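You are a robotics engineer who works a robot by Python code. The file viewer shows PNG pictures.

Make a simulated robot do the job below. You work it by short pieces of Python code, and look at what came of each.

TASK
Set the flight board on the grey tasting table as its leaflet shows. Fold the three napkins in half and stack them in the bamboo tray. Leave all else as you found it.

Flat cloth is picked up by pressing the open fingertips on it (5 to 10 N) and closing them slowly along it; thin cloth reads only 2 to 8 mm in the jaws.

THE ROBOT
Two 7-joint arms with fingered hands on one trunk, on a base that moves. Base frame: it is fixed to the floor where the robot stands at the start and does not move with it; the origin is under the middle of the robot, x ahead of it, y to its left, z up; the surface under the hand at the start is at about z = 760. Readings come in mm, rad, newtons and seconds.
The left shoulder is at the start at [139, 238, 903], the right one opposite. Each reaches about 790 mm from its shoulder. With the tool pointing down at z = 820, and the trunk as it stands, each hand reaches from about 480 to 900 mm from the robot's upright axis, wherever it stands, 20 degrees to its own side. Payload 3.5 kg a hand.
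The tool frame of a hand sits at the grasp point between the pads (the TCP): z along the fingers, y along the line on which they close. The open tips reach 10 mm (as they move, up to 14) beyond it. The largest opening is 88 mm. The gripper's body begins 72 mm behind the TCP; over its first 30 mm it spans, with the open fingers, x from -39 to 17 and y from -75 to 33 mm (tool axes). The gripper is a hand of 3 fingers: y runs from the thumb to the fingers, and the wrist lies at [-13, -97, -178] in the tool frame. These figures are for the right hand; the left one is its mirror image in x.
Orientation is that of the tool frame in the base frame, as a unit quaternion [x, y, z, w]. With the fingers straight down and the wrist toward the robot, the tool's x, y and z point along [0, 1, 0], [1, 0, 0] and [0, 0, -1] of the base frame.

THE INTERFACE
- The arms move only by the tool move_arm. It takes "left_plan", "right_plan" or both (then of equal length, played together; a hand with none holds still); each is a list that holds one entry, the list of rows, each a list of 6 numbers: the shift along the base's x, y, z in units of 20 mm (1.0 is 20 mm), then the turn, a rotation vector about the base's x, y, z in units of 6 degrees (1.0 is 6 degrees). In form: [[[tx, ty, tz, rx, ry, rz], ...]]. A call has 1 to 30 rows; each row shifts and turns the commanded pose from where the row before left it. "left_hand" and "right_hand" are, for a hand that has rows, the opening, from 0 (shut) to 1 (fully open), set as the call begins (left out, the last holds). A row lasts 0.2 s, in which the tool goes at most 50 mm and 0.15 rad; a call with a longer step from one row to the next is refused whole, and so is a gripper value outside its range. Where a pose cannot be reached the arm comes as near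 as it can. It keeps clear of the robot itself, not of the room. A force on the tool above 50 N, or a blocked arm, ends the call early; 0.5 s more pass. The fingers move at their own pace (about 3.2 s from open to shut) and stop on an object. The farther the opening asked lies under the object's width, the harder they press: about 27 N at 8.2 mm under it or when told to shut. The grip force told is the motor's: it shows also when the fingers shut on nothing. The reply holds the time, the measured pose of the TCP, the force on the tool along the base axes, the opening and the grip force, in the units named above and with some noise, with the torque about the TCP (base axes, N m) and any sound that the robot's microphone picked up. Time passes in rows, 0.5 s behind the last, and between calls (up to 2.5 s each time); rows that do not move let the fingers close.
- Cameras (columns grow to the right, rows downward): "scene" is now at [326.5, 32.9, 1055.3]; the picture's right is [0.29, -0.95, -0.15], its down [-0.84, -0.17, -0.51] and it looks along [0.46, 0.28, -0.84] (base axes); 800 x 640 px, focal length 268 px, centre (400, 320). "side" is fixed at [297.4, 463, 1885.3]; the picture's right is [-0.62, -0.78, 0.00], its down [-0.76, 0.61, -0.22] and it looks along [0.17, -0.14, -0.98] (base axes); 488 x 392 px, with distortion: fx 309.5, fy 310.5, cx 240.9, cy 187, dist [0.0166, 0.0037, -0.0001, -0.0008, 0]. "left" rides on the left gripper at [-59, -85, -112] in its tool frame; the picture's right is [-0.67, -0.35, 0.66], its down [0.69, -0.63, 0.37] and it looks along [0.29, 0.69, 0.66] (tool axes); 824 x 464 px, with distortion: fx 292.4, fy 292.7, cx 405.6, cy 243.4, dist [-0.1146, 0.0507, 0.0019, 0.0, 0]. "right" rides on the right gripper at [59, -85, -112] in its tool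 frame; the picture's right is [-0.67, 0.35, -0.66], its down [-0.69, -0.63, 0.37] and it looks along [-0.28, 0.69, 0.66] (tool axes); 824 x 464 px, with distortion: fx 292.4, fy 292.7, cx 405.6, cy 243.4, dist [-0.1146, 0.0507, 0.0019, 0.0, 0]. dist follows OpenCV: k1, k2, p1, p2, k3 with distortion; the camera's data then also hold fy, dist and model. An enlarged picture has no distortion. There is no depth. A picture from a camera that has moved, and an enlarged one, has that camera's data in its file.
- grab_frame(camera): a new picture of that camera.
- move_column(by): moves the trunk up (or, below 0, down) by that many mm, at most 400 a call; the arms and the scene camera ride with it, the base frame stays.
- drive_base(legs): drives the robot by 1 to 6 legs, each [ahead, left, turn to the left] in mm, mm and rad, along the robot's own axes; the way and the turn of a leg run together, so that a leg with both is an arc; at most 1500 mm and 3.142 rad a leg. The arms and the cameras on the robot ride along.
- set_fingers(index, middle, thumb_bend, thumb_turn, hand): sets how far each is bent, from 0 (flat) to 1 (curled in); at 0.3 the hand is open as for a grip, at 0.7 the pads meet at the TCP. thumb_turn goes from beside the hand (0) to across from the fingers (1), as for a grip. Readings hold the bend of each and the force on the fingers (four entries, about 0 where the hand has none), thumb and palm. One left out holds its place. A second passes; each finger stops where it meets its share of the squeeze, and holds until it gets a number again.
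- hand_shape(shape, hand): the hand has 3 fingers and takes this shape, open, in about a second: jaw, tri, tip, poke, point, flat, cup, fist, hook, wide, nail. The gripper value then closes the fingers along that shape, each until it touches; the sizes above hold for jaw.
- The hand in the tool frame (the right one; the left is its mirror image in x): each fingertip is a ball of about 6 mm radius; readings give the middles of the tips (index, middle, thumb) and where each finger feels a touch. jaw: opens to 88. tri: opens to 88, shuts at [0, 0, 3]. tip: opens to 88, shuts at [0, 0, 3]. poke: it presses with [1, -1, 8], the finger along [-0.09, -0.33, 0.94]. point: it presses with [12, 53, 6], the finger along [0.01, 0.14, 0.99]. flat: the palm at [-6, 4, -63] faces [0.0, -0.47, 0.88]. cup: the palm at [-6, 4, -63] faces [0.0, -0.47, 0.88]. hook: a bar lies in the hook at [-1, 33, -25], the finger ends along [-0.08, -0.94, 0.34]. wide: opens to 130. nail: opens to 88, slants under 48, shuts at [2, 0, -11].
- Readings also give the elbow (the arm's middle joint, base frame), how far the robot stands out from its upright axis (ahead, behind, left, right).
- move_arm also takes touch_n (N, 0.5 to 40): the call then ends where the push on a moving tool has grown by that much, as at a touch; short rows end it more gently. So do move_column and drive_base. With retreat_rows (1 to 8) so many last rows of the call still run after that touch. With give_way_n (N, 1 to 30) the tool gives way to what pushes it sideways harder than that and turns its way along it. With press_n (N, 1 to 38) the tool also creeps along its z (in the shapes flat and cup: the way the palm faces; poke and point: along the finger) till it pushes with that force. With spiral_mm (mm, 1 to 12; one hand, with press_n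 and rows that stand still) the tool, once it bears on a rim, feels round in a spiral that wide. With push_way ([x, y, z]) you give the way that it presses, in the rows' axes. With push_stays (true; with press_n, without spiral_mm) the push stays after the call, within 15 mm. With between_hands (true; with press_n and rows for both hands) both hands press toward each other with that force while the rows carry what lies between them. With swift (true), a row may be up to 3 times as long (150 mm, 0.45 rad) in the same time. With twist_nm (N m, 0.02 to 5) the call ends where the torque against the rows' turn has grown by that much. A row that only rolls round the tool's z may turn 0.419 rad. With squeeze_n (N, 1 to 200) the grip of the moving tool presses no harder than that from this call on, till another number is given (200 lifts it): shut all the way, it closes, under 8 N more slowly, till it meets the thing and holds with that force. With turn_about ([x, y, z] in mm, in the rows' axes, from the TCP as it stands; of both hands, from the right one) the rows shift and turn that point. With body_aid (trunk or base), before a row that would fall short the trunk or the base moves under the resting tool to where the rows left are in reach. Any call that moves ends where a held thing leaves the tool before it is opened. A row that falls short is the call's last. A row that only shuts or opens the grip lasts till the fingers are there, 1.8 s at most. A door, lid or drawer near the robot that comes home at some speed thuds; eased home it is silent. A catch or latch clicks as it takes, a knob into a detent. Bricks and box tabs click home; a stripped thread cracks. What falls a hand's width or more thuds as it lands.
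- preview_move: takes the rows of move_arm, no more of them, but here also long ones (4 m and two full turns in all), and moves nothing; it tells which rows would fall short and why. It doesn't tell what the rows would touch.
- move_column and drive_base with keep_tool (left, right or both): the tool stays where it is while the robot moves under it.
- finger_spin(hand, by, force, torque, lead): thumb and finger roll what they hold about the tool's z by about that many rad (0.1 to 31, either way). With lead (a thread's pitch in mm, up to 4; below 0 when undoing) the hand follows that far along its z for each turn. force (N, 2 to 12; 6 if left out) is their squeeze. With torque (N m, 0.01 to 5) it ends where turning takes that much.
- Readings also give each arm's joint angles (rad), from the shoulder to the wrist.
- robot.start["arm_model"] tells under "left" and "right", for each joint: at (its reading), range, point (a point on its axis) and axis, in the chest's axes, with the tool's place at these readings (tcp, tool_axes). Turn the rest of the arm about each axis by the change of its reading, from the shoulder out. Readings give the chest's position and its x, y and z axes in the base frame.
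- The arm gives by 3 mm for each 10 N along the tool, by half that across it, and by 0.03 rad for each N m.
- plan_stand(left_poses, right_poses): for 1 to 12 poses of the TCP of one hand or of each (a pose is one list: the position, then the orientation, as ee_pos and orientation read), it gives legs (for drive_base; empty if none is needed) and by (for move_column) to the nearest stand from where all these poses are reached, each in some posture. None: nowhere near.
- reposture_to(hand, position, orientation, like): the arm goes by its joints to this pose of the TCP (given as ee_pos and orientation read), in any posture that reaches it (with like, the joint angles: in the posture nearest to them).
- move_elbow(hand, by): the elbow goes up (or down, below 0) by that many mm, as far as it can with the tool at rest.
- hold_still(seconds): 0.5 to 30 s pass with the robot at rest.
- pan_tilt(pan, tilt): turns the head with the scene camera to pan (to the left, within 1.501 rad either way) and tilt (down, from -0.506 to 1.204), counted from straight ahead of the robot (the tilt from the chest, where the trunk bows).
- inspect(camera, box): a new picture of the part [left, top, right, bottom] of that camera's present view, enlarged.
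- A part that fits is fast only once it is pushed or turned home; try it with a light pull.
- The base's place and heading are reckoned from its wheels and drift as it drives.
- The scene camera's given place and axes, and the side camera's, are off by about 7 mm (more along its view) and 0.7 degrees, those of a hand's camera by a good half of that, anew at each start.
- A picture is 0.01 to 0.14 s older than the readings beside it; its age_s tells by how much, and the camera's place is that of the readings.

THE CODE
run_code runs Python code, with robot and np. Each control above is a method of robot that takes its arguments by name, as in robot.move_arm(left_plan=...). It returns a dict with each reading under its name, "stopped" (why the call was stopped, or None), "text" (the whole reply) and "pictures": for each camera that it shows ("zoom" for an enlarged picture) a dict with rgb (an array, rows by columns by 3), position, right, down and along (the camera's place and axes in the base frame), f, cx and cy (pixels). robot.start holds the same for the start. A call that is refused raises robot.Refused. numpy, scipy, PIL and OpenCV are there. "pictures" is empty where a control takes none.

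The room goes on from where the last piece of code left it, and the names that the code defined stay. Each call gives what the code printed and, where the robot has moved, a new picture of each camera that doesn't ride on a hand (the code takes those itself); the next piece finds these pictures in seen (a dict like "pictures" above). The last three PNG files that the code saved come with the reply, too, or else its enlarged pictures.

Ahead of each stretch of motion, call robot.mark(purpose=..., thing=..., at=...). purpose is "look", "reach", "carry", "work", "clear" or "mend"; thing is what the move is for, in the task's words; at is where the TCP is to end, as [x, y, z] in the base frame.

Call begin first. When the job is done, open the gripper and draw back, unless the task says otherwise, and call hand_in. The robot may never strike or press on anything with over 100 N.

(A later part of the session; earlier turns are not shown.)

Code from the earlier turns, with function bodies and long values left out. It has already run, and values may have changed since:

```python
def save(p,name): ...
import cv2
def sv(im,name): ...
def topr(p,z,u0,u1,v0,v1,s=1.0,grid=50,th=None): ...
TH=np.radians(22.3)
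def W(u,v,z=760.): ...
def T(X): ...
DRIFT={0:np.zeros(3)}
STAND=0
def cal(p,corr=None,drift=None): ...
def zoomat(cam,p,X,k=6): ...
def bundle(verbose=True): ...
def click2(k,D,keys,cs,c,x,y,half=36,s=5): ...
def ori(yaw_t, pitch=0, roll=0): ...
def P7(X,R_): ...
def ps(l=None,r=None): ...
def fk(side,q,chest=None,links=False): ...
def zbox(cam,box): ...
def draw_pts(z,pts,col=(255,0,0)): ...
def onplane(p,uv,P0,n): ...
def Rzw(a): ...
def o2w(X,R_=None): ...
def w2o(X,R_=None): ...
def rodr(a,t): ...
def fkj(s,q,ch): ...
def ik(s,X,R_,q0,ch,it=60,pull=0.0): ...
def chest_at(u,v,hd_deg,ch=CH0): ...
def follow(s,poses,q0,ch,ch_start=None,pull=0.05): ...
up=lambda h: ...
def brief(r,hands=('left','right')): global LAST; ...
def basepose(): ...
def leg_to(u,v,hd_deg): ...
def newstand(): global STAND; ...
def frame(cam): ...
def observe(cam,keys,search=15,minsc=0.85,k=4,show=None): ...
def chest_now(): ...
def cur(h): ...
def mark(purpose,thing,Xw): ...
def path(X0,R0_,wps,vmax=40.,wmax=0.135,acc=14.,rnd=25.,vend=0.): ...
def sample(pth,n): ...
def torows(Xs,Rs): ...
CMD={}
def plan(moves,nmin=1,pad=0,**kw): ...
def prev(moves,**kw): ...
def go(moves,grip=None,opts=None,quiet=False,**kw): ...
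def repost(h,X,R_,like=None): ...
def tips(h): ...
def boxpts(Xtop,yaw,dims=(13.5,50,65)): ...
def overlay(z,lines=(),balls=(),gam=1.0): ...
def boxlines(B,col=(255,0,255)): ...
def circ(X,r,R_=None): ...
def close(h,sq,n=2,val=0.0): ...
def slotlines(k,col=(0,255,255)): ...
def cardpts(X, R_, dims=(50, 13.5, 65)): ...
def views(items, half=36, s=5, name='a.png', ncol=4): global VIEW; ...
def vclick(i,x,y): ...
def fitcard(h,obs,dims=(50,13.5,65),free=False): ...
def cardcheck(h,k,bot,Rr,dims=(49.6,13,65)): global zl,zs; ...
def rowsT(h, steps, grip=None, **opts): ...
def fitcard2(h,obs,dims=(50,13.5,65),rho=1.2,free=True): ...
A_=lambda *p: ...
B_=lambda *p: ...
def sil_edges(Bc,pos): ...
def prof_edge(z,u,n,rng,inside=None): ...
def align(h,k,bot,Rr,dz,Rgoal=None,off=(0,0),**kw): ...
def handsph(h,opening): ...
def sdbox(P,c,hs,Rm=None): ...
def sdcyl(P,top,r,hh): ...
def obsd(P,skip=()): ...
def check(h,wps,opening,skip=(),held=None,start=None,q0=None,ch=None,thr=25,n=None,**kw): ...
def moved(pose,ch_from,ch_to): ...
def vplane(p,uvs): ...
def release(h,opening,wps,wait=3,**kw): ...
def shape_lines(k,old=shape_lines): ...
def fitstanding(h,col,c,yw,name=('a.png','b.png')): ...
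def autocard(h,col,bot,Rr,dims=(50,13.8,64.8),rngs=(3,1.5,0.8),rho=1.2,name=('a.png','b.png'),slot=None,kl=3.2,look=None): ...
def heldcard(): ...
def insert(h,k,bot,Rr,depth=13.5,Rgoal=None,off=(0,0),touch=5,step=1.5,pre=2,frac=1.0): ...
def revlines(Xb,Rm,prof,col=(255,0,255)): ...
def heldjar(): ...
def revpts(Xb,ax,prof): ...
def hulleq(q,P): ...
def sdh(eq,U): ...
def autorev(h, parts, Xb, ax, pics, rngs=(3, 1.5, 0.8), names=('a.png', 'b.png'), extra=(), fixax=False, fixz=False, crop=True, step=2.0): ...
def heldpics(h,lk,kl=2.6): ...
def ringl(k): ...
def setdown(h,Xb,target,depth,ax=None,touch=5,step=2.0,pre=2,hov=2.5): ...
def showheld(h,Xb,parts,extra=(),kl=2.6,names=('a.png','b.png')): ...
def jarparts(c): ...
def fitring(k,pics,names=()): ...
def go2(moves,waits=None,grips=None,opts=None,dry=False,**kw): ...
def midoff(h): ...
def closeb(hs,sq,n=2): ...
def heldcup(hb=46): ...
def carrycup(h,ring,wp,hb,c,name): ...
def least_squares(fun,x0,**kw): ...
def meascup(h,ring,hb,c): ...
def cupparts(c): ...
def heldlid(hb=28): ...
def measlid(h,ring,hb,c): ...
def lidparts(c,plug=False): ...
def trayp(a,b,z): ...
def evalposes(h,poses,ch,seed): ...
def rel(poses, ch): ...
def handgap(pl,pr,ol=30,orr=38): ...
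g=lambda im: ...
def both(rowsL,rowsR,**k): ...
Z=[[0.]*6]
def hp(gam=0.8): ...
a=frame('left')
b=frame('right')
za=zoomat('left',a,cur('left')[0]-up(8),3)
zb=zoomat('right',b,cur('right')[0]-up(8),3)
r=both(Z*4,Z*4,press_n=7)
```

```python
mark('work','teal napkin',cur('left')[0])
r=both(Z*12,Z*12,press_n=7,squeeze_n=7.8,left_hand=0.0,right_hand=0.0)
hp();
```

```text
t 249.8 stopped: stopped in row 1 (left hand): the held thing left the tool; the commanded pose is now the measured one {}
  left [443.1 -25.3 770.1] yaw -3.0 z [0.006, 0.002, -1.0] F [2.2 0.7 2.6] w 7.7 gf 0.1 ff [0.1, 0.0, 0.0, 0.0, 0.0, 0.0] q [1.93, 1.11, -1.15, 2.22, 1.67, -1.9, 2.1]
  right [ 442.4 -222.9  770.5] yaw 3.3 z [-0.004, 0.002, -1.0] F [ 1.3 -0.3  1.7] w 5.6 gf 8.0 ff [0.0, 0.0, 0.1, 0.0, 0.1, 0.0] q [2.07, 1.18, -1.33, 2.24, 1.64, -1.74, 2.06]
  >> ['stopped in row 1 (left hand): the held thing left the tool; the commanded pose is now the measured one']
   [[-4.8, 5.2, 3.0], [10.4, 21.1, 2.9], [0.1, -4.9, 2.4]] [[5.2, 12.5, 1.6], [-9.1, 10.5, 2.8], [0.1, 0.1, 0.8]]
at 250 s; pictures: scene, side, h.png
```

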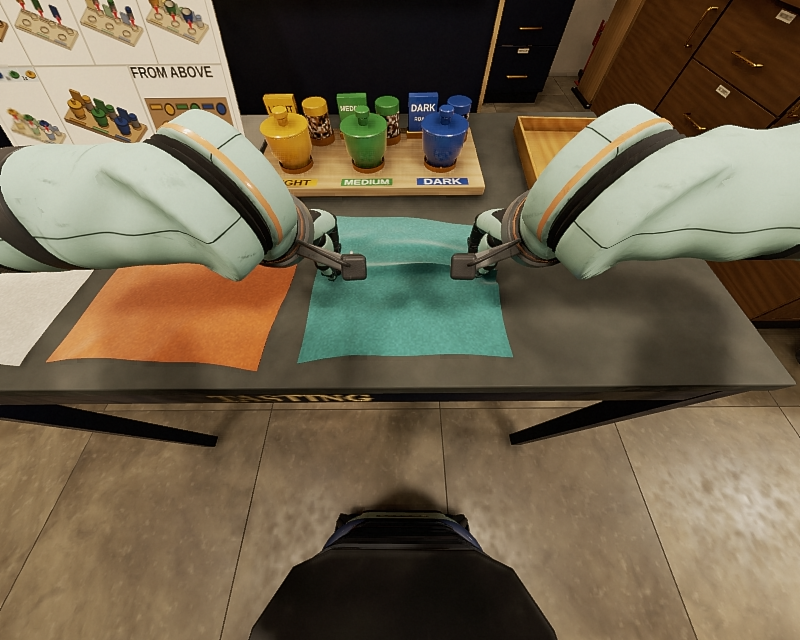

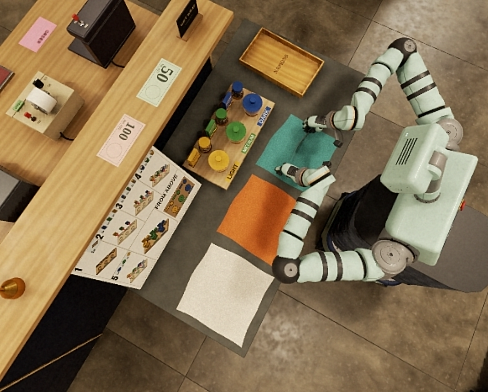

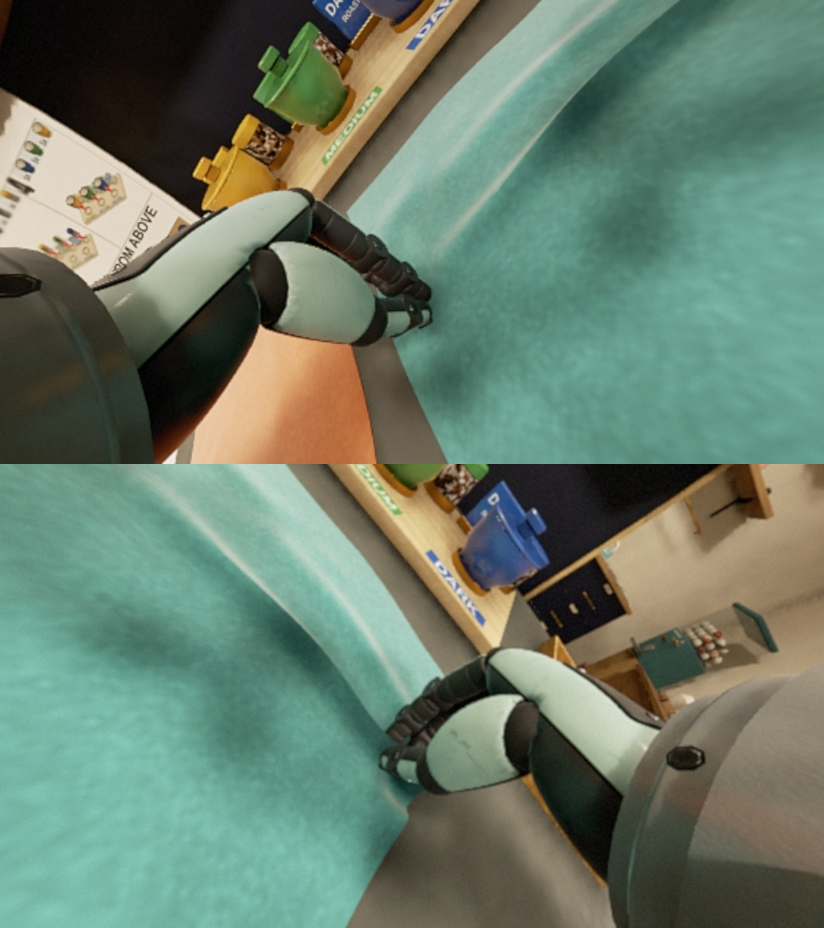

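```python
a=frame('left'); b=frame('right')
za=zoomat('left',a,cur('left')[0]-up(4),3); zb=zoomat('right',b,cur('right')[0]-up(4),3)
sv(np.vstack([za['rgb'],zb['rgb']]).astype(np.uint8),'h.png')
z=zbox('scene',[280,190,540,398]); save(z,'a.png')
z=zbox('side',[235,100,355,200]); save(z,'b.png')
print(r['text'])
```

```text
time: 249.8
left_ee_pos: [419.0, 145.2, 770.1]
left_orientation: [0.579, 0.816, 0.003, 0.001]
left_force: [1.8, 1.5, 2.6]
left_ft_torque: [-0.24, -0.16, -0.19]
left_gripper_width: 7.7
left_grip_force: 0.1
left_shape: jaw
left_bend: [0.7, 0.56, 0.72, 1.0]
left_finger forces: [0.1, 0.0, 0.0, 0.0, 0.0, 0.0]
left_fingertips: [[-4.8, 5.2, 3.0], [10.4, 21.1, 2.9], [0.1, -4.9, 2.4]]
left_joint angles: [1.927, 1.114, -1.154, 2.224, 1.67, -1.904, 2.101]
left_elbow: [179.0, 374.0, 935.0]
right_ee_pos: [493.2, -38.0, 770.5]
right_orientation: [0.533, 0.846, -0.001, -0.002]
right_force: [1.3, 0.2, 1.7]
right_ft_torque: [-0.13, 0.16, 0.17]
right_gripper_width: 5.6
right_grip_force: 8.0
right_shape: jaw
right_bend: [0.66, 0.66, 0.71, 1.0]
right_finger forces: [0.0, 0.0, 0.1, 0.0, 0.1, 0.0]
right_fingertips: [[5.2, 12.5, 1.6], [-9.1, 10.5, 2.8], [0.1, 0.1, 0.8]]
right_joint angles: [2.066, 1.18, -1.326, 2.236, 1.644, -1.737, 2.058]
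right_elbow: [474.0, -373.0, 967.0]
left joints allow a turn about the tool's z of: [2.269, -1.571]
right joints allow a turn about the tool's z of: [1.571, -2.269]
trunk travel left (down, up): [-20.0, 435.0]
robot x, y, heading: [-64.5, -158.1, 0.393]
stands out: [620.0, 260.0, 460.0, 470.0]
chest position: [42.9, -112.0, 908.5]
chest axes: [[0.8125, 0.333, -0.4785], [-0.3792, 0.9253, 0.0002], [0.4428, 0.1813, 0.8781]]
head pan, tilt: [0.002, 0.548]
stopped in row 1 (left hand): the held thing left the tool; the commanded pose is now the measured one
at 250 s; pictures: h.png, a.png, b.png
```

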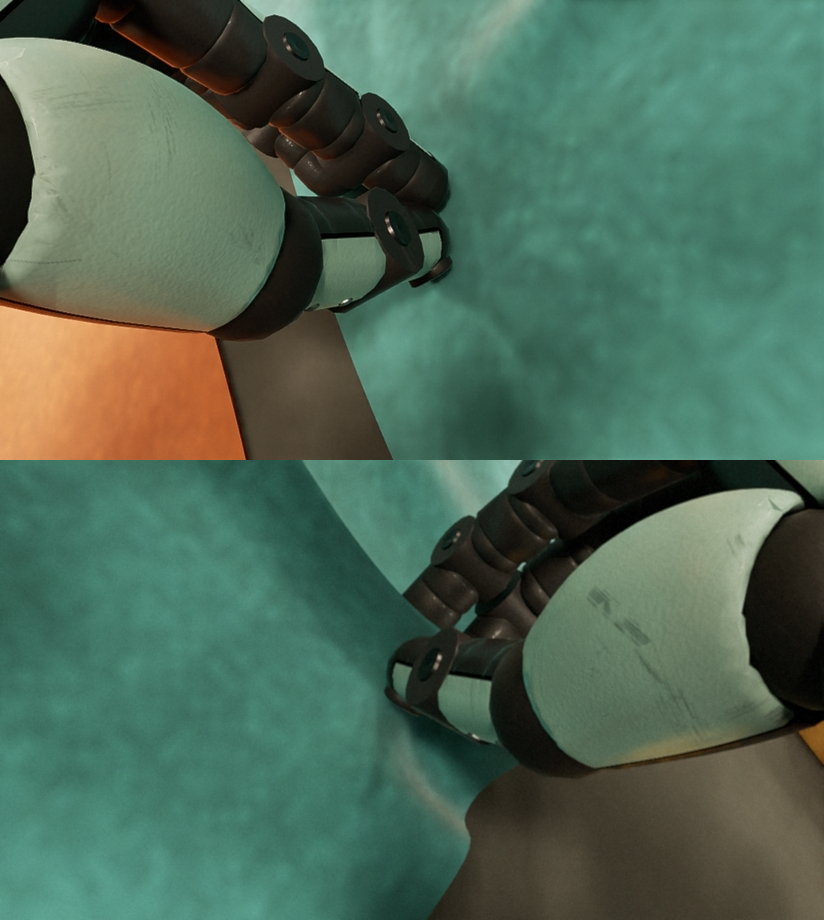

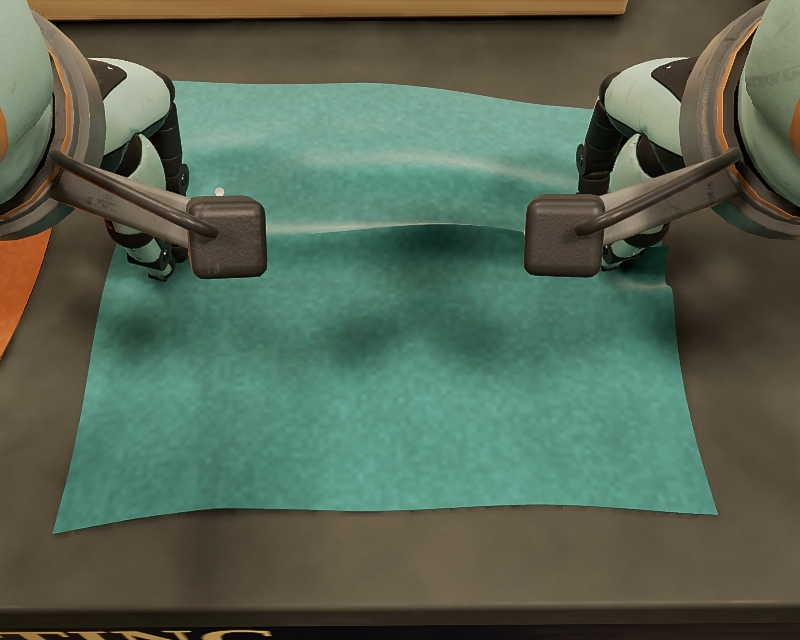

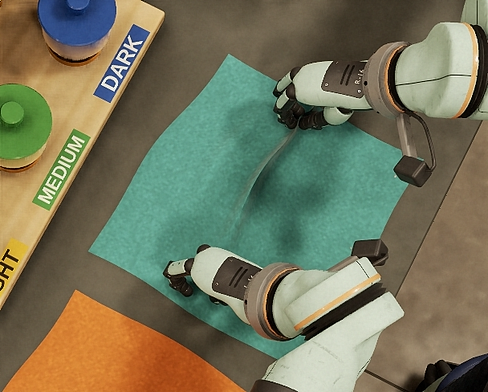

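```python
print(T(cur('left')[0]))
sv(topr(cal(frame('scene')),762,280,620,-300,60,s=2,grid=50),'a.png')
mark('mend','teal napkin',W(443,-27,770))
def one(h,rows,**k):
    r=robot.move_arm(**{h+'_plan':[rows]},**k); CMD[h]=None; brief(r,(h,))
    ex=[l for l in r['text'].split('\n') if not l.startswith(('left_','right_','time','trunk tr','robot x','stands out','chest ','head pan','left joints','right joints'))]
    if ex: print('  >>',ex)
    print('  ',r[h+'_fingertips'],r.get(h+'_mean force')); return r
def trow(du,dv,dz): return list(Rzw(TH-DRIFT[STAND][2]).apply([du,dv,dz])/20)+[0,0,0]
r=one('left',[trow(0,-1,3),trow(0,-1,0)]+Z*4,left_hand=52/88)
r=one('left',Z*7,press_n=10)
a=frame('left'); za=zoomat('left',a,cur('left')[0]-up(4),2); save(za,'h.png')
```

```text
[443.1 -25.3 770.1]
t 251.4 stopped: None {}
  left [442.3 -26.9 771.9] yaw -3.0 z [0.002, 0.001, -1.0] F [-1.1  0.9 -0.6] w 51.7 gf 0.0 ff [0.1, 0.0, 0.0, 0.0, 0.0, 0.0] q [1.93, 1.11, -1.16, 2.22, 1.68, -1.91, 2.11]
   [[-5.3, 32.1, 2.9], [10.1, 32.0, 3.0], [0.3, -33.2, 2.4]] [-1.45, 0.42, -0.62]
t 253.1 stopped: None {}
  left [442.4 -26.8 770.2] yaw -2.9 z [0.003, 0.002, -1.0] F [0.9 1.8 9. ] w 53.9 gf 0.1 ff [0.0, 0.1, 0.1, 0.1, 0.0, 0.0] q [1.93, 1.11, -1.16, 2.22, 1.67, -1.91, 2.11]
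   [[-5.3, 32.1, 2.9], [8.8, 32.3, 3.2], [1.2, -32.7, 2.8]] [0.07, 1.96, 9.36]
at 253 s; pictures: scene, side, a.png, h.png
```

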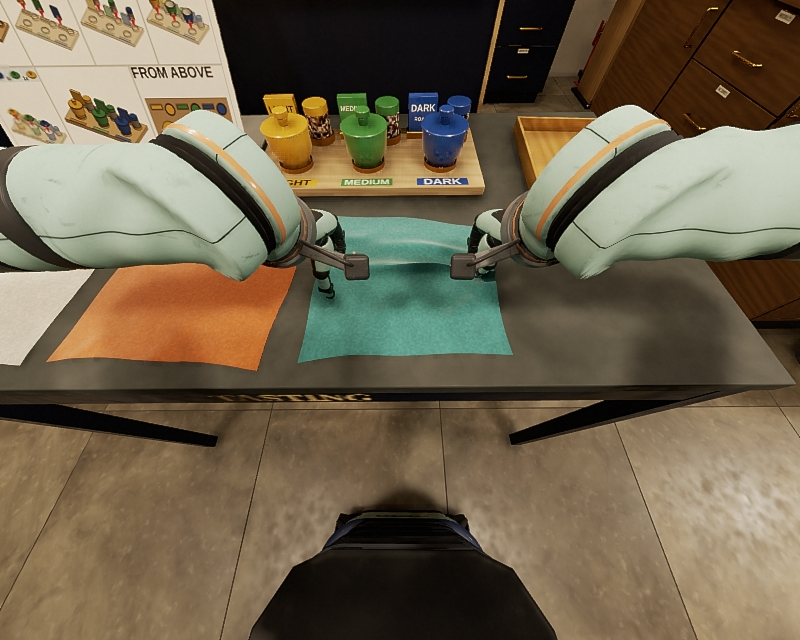

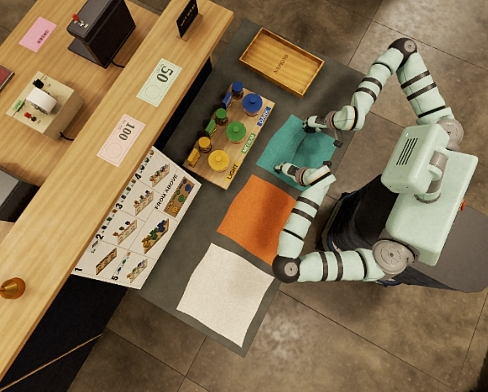

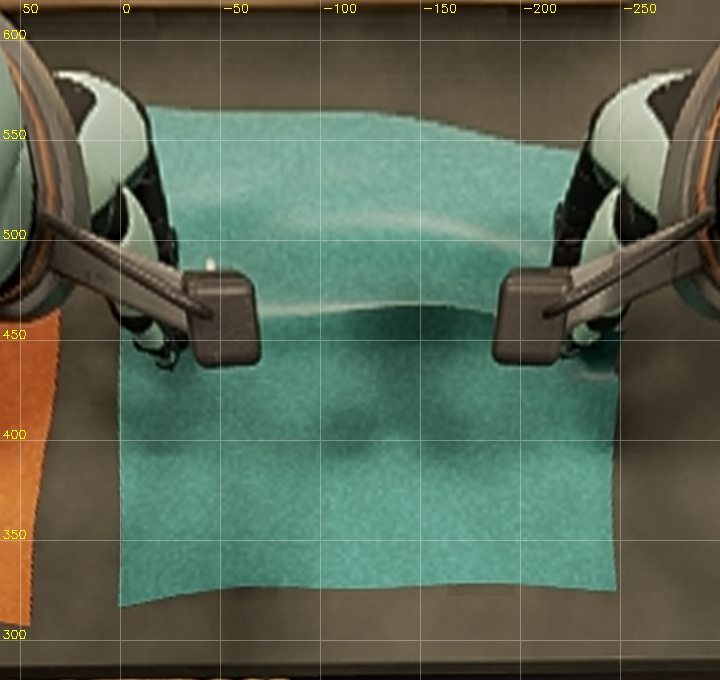

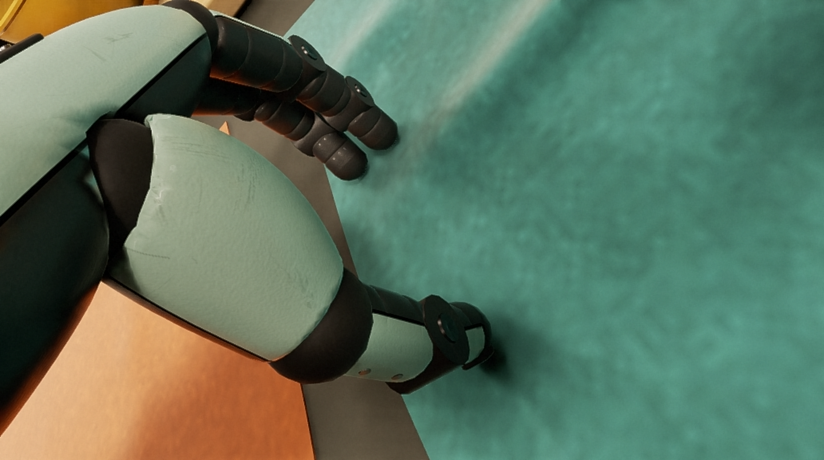

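```python
def clothmask(im,c):
    hsv=cv2.cvtColor(im,cv2.COLOR_RGB2HSV).astype(int); H,S,V=hsv[...,0],hsv[...,1],hsv[...,2]
    if c=='t': return (H>68)&(H<100)&(S>55)&(V>50)
    if c=='o': return (H>3)&(H<22)&(S>150)&(V>110)
    return (S<60)&(V>150)
def edges(c,vs,v0,v1,save_='a.png'):
    p=frame('scene'); im=topr(cal(p),762,280,620,v0,v1,s=2,grid=0); m=clothmask(im,c); out=[]
    for v in vs:
        col=m[:,int(round((v1-v)*2))-1:int(round((v1-v)*2))+2].mean(1)>0.5; i=np.where(col)[0]
        out.append((v,620-i.max()/2-0.25,620-i.min()/2+0.25) if len(i) else (v,None,None))
    print('edges (v,near,far)',out)
    if save_: sv(topr(cal(p),762,280,620,v0,v1,s=2,grid=50),save_)
    return out
edges('t',[-30,-120,-215],-300,60)
r=one('left',Z*3,press_n=9,squeeze_n=15,left_hand=42/88)
edges('t',[-30,-120,-215],-300,60)
a=frame('left'); za=zoomat('left',a,cur('left')[0]-up(4),2); save(za,'h.png')
```

```text
edges (v,near,far) [(-30, np.float64(322.75), np.float64(561.75)), (-120, np.float64(326.25), np.float64(561.75)), (-215, np.float64(328.25), np.float64(542.25))]
t 254.6 stopped: None {}
  left [443.4 -27.5 769.2] yaw -3.0 z [0.011, 0.002, -1.0] F [3.  0.1 9.3] w 26.2 gf 1.8 ff [0.1, 0.1, 0.0, 0.0, 0.0, 0.1] q [1.92, 1.11, -1.16, 2.22, 1.66, -1.9, 2.11]
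   [[-5.2, 14.0, 1.7], [8.6, 21.4, 2.0], [-0.9, -14.3, 1.5]] [0.02, 0.37, 7.74]
edges (v,near,far) [(-30, np.float64(344.75), np.float64(552.25)), (-120, np.float64(335.25), np.float64(556.25)), (-215, np.float64(328.75), np.float64(539.25))]
at 255 s; pictures: scene, side, a.png, h.png
```

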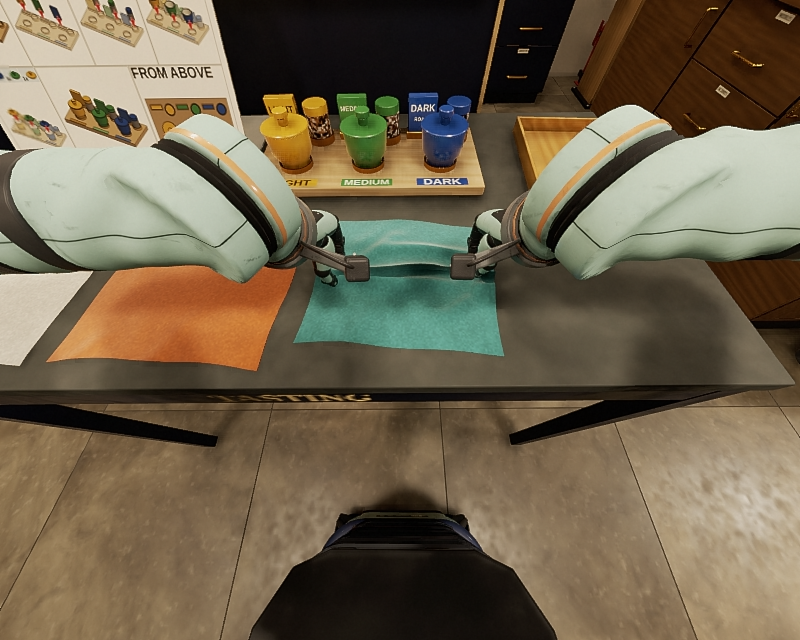

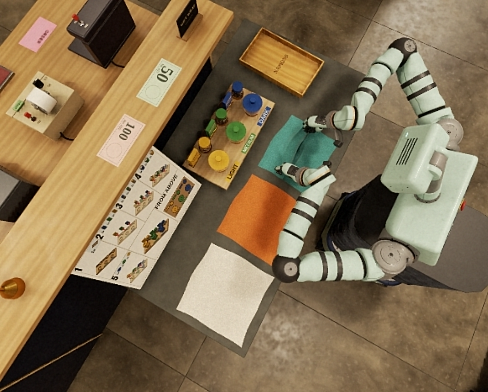

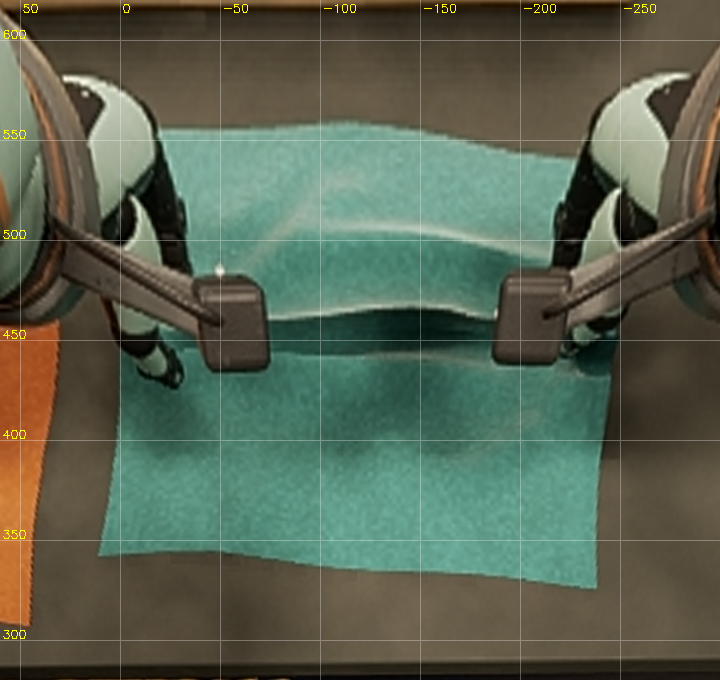

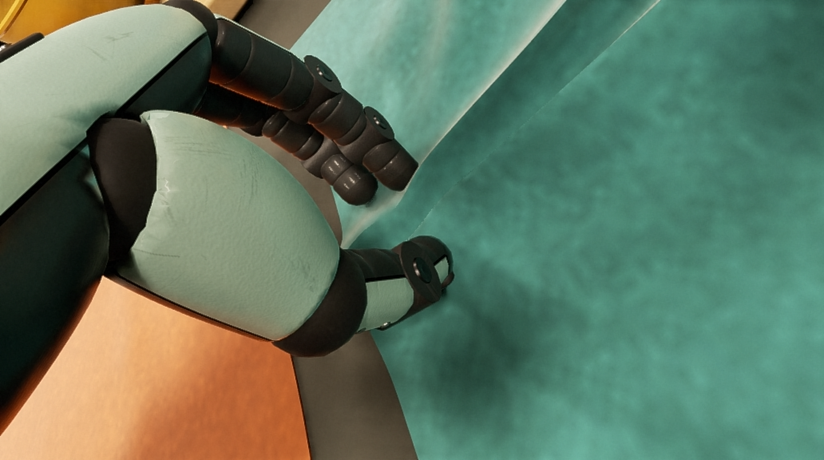

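```python
a=frame('left'); b=frame('right')
za=zoomat('left',a,W(445,-70,770),2.2); zb=zoomat('right',b,W(445,-190,770),2.2)
sv(np.vstack([za['rgb'],zb['rgb']]).astype(np.uint8),'h.png')
z=zbox('scene',[310,210,510,370]); save(z,'a.png')
z=zbox('side',[250,108,350,188]); sv(topr(cal(z),765,300,600,-280,30,s=2.6,grid=50),'b.png')
```

```text
at 255 s; pictures: h.png, a.png, b.png
```

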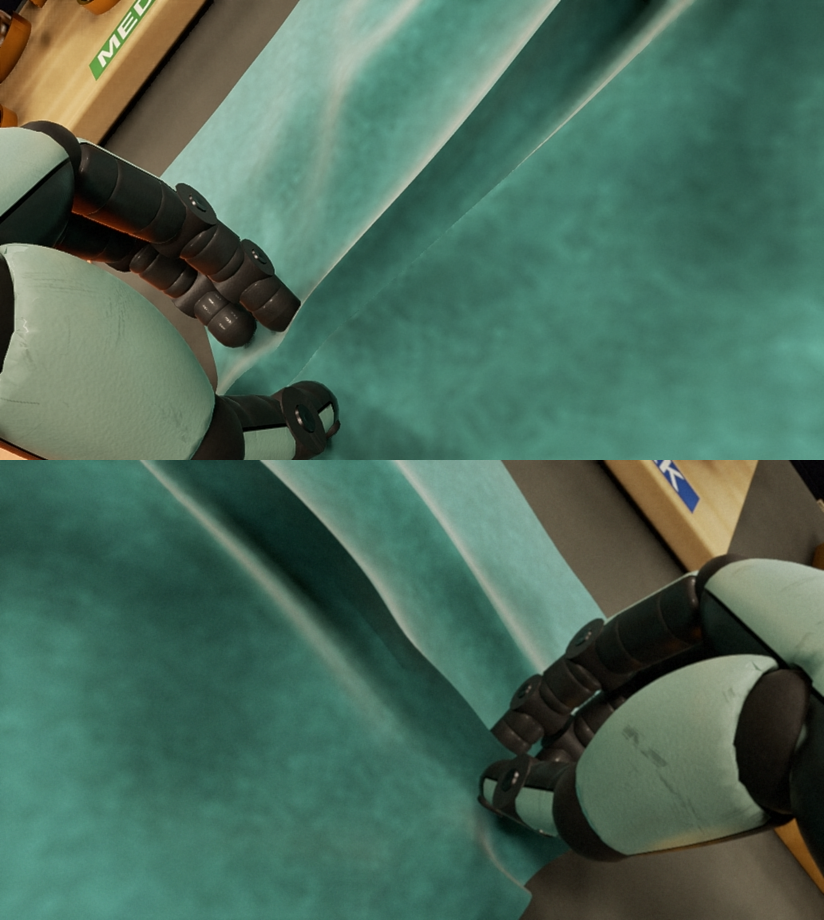

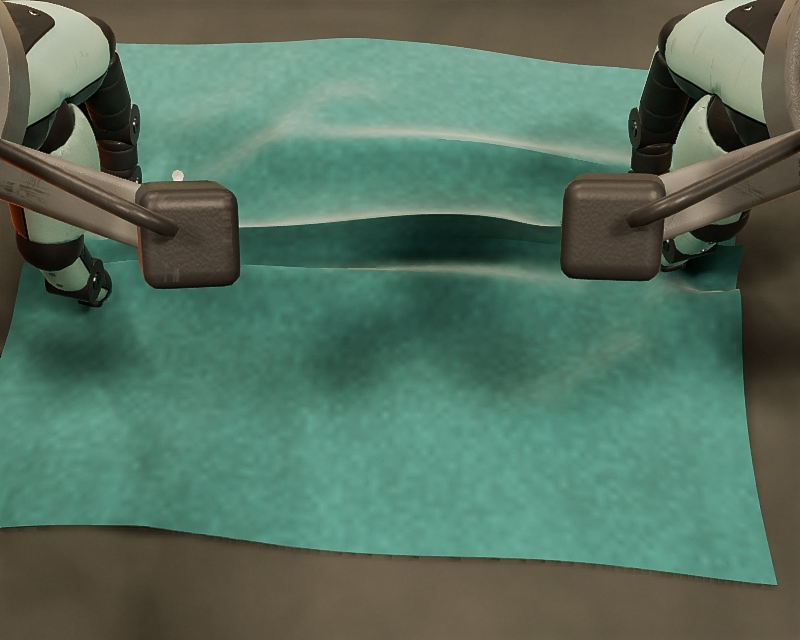

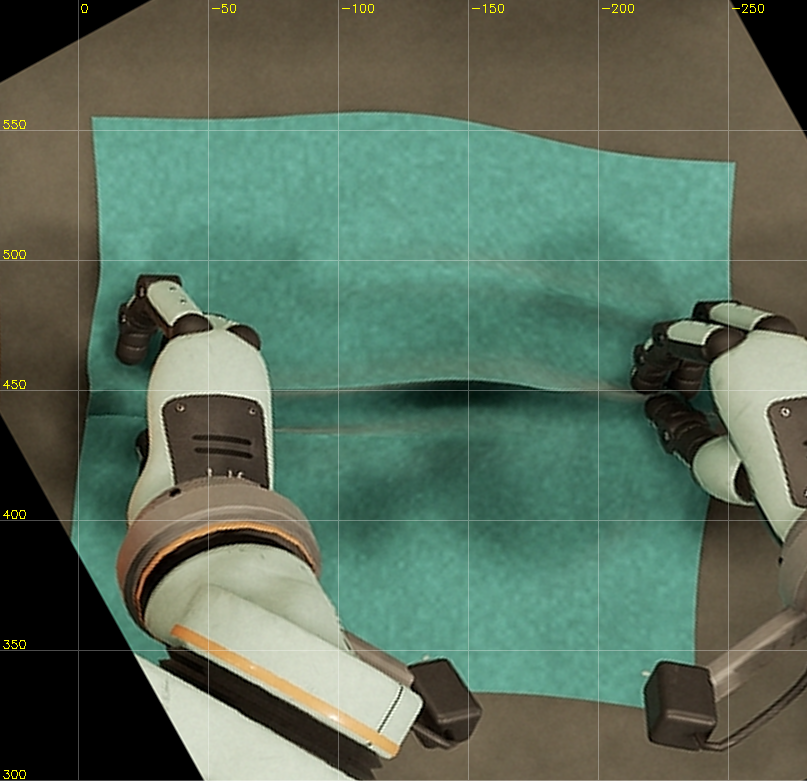

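```python
r=one('left',Z*3,press_n=8,squeeze_n=15,left_hand=0.0)
edges('t',[-30,-45,-120,-215],-300,60)
a=frame('left'); b=frame('right')
za=zoomat('left',a,W(445,-50,770),2.2); zb=zoomat('right',b,W(445,-200,770),2.2)
sv(np.vstack([za['rgb'],zb['rgb']]).astype(np.uint8),'h.png')
z=zbox('side',[245,105,355,193]); sv(topr(cal(z),765,300,600,-280,30,s=2.6,grid=50),'b.png')
```

```text
t 255.9 stopped: None {}
  left [442.9 -27.7 768.8] yaw -2.9 z [0.007, -0.003, -1.0] F [1.8 0.4 9.9] w 10.6 gf 14.9 ff [0.0, 0.0, 0.0, 0.0, 0.1, 0.1] q [1.92, 1.11, -1.16, 2.22, 1.66, -1.9, 2.11]
   [[-5.0, 7.0, 1.5], [9.4, 6.8, 0.9], [-0.4, -3.9, 0.2]] [1.13, 1.35, 6.54]
edges (v,near,far) [(-30, np.float64(346.25), np.float64(536.75)), (-45, np.float64(346.25), np.float64(538.75)), (-120, np.float64(336.25), np.float64(546.75)), (-215, np.float64(328.75), np.float64(536.25))]
at 256 s; pictures: scene, side, a.png, h.png, b.png
```

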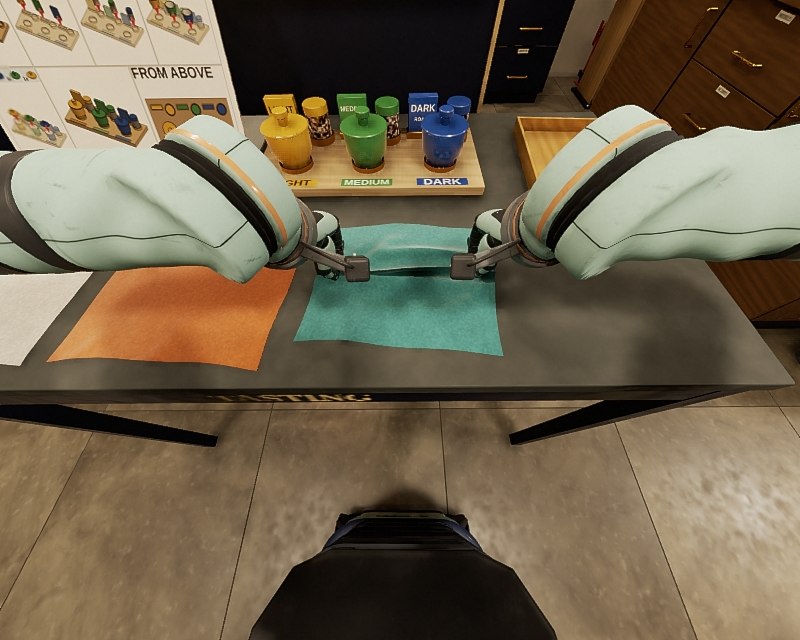

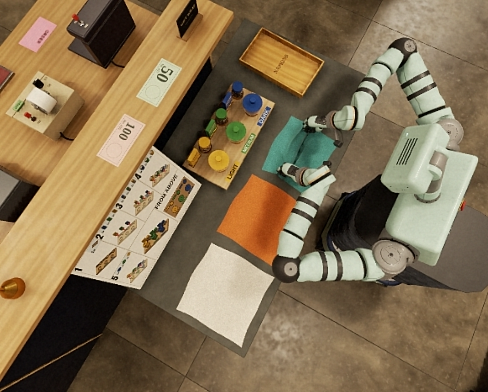

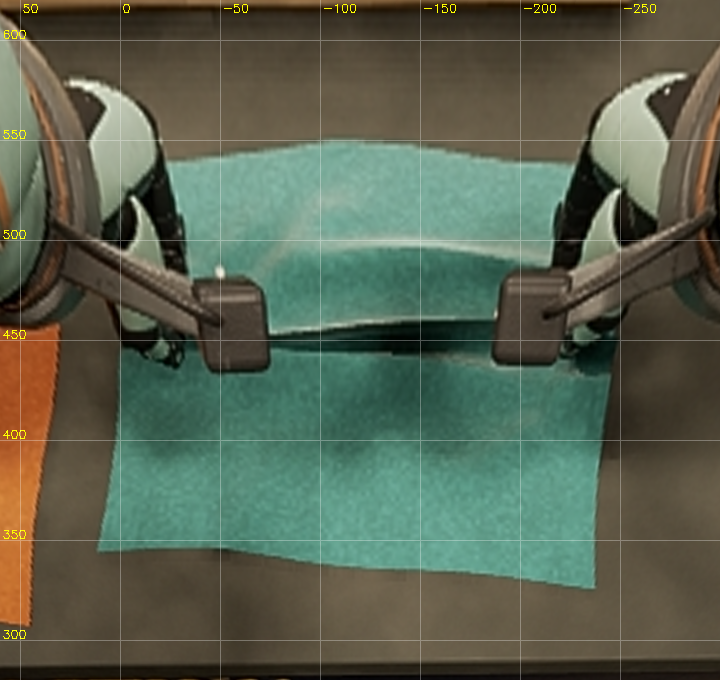

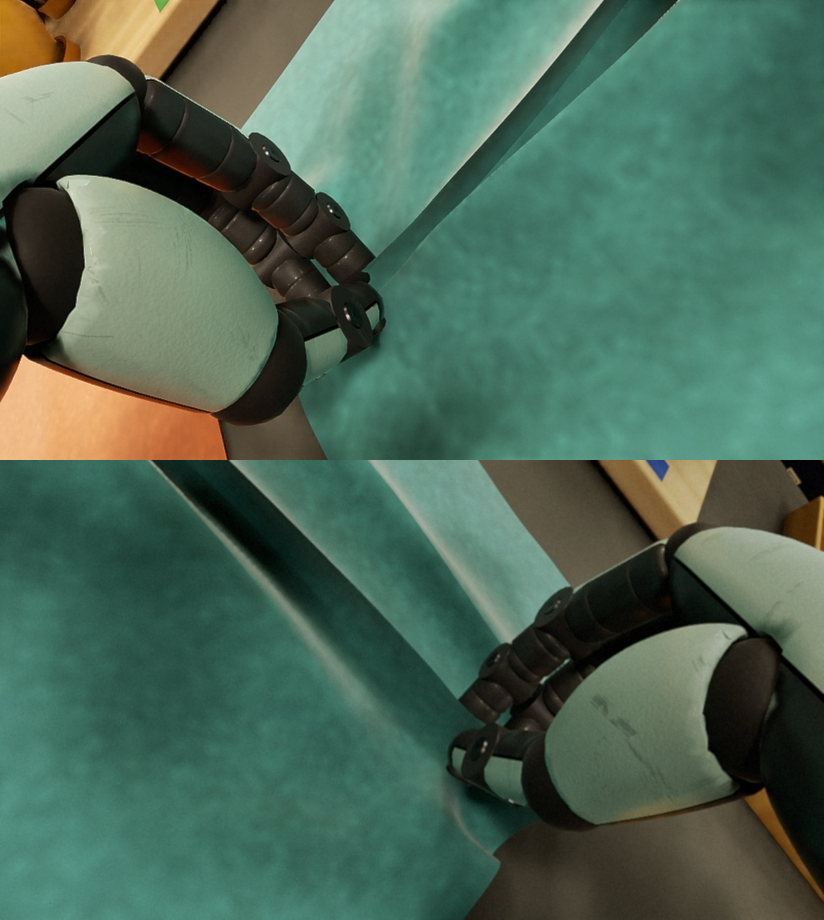

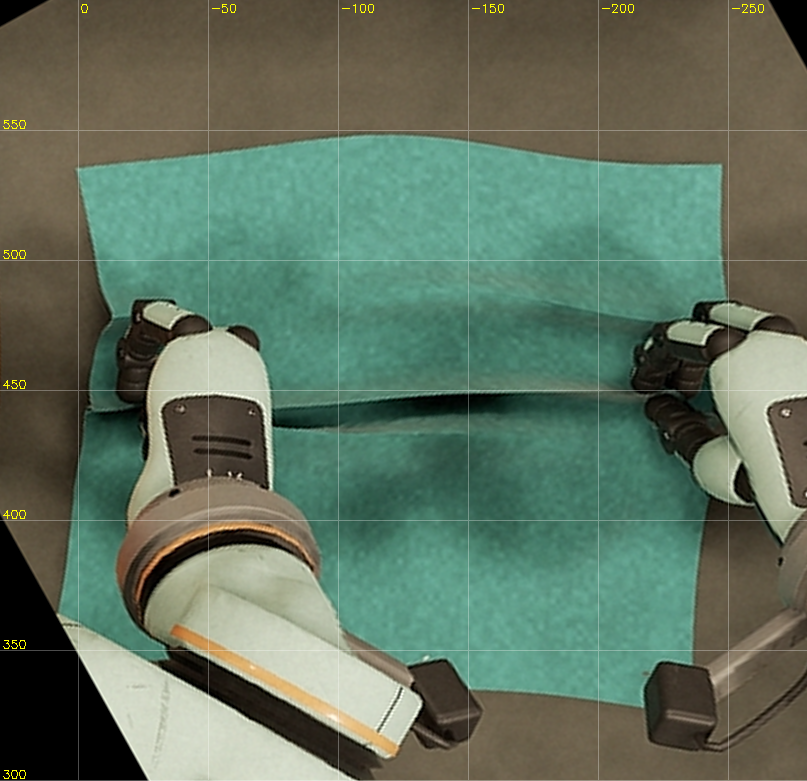

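```python
mark('mend','teal napkin',W(434,-223,770))
r=one('right',[trow(-2,0,2),trow(-3,0,1.5),trow(-3,0,0)]+Z*2,right_hand=30/88)
edges('t',[-45,-120,-200,-215],-300,60)
b=frame('right'); zb=zoomat('right',b,W(445,-200,770),2.2); save(zb,'h.png')
z=zbox('side',[245,105,355,193]); sv(topr(cal(z),765,300,600,-280,30,s=2.6,grid=50),'b.png')
```

```text
t 257.7 stopped: None {}
  right [ 433.6 -222.9  773.7] yaw 3.3 z [-0.002, 0.003, -1.0] F [2.1 1.  0.7] w 27.7 gf 0.1 ff [0.0, 0.0, 0.1, 0.0, 0.0, 0.1] q [2.08, 1.19, -1.33, 2.26, 1.66, -1.75, 2.09]
   [[5.2, 21.1, 3.5], [-9.1, 21.8, 3.5], [-0.3, -21.6, 3.4]] [1.4, 2.09, 0.54]
edges (v,near,far) [(-45, np.float64(345.75), np.float64(538.25)), (-120, np.float64(336.25), np.float64(546.75)), (-200, np.float64(330.75), np.float64(537.25)), (-215, np.float64(328.25), np.float64(536.75))]
at 258 s; pictures: scene, side, a.png, h.png, b.png
```

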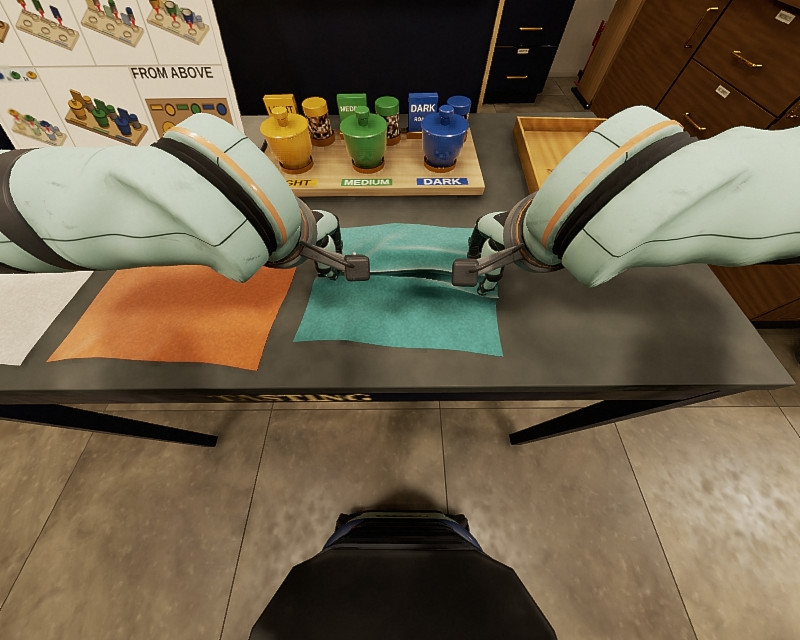

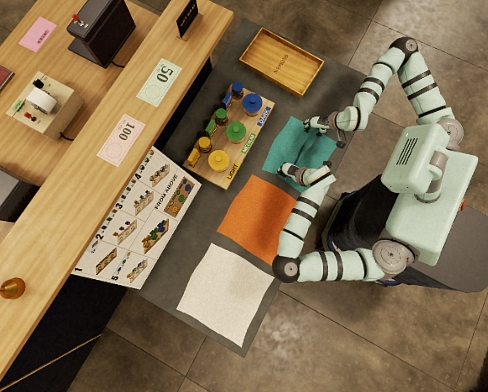

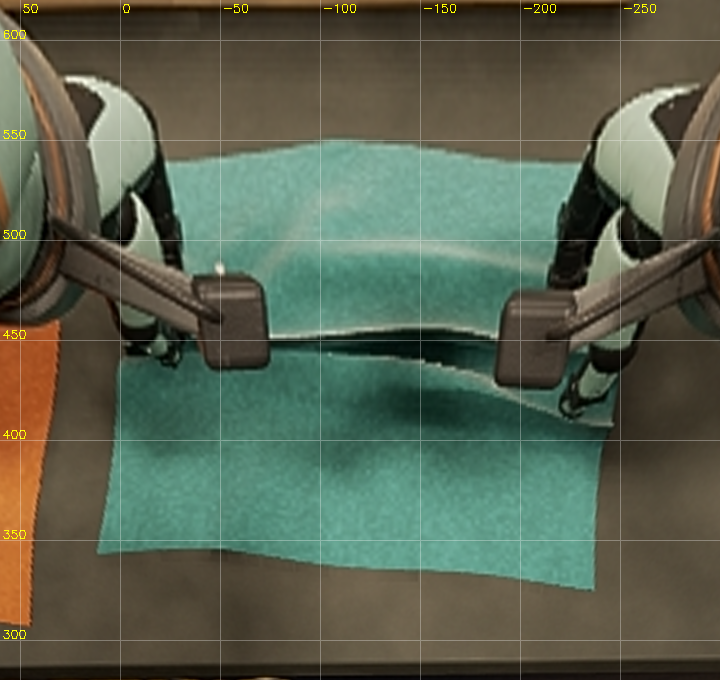

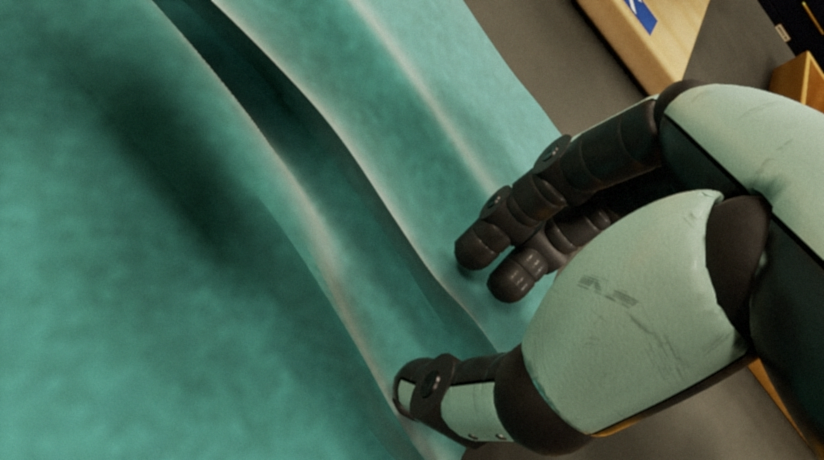

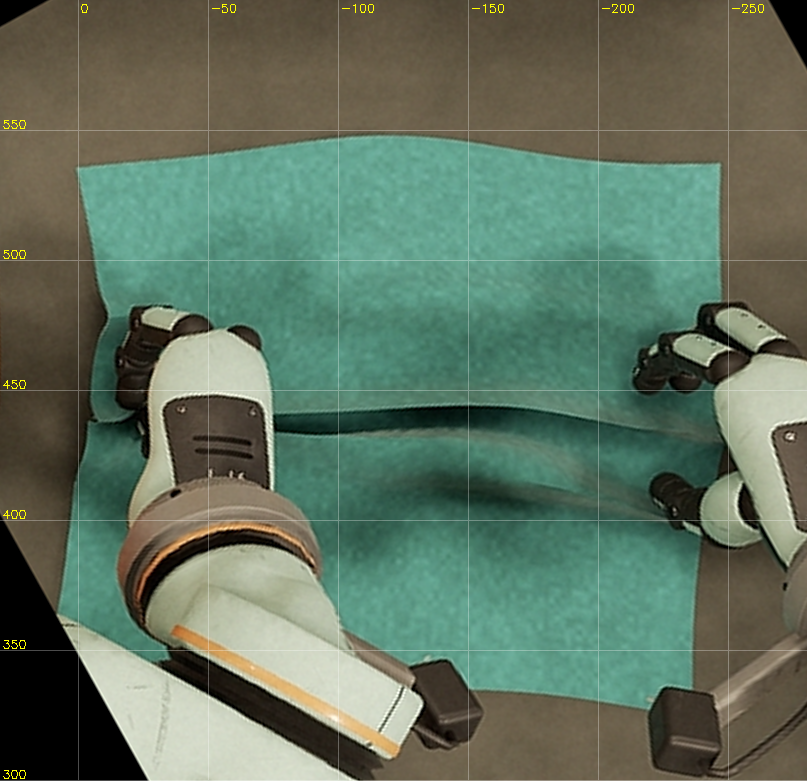

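```python
r=one('right',[trow(-3,0,-1.5)]+Z*6,press_n=9.5)
mark('work','teal napkin',cur('right')[0])
r=one('right',Z*3,press_n=9,squeeze_n=15,right_hand=0.0)
edges('t',[-45,-120,-200,-215],-300,60)
b=frame('right'); zb=zoomat('right',b,W(435,-200,770),2.2); save(zb,'h.png')
z=zbox('side',[245,105,355,193]); sv(topr(cal(z),765,300,600,-280,30,s=2.6,grid=50),'b.png')
```

```text
t 259.6 stopped: None {}
  right [ 431.4 -222.   770.1] yaw 3.2 z [0.004, 0.005, -1.0] F [3.6 0.3 9. ] w 31.4 gf 0.0 ff [0.1, 0.0, 0.0, 0.0, 0.0, 0.0] q [2.07, 1.18, -1.33, 2.27, 1.64, -1.75, 2.1]
   [[5.2, 21.1, 3.5], [-9.1, 21.8, 3.5], [0.4, -21.8, 2.2]] [2.25, 2.24, 9.61]
t 262.3 stopped: None {}
  right [ 431.8 -221.6  768.5] yaw 3.3 z [0.005, 0.003, -1.0] F [ 3.3  0.4 10.9] w 12.2 gf 15.0 ff [0.1, 0.1, 0.0, 0.0, 0.0, 0.0] q [2.07, 1.18, -1.34, 2.27, 1.64, -1.75, 2.1]
   [[3.7, 10.9, 2.6], [-8.4, 10.6, 2.6], [0.9, -1.3, -0.8]] [2.44, 1.35, 6.97]
edges (v,near,far) [(-45, np.float64(346.25), np.float64(536.75)), (-120, np.float64(341.25), np.float64(544.25)), (-200, np.float64(339.75), np.float64(532.75)), (-215, np.float64(338.75), np.float64(532.25))]
at 262 s; pictures: scene, side, a.png, h.png, b.png
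```

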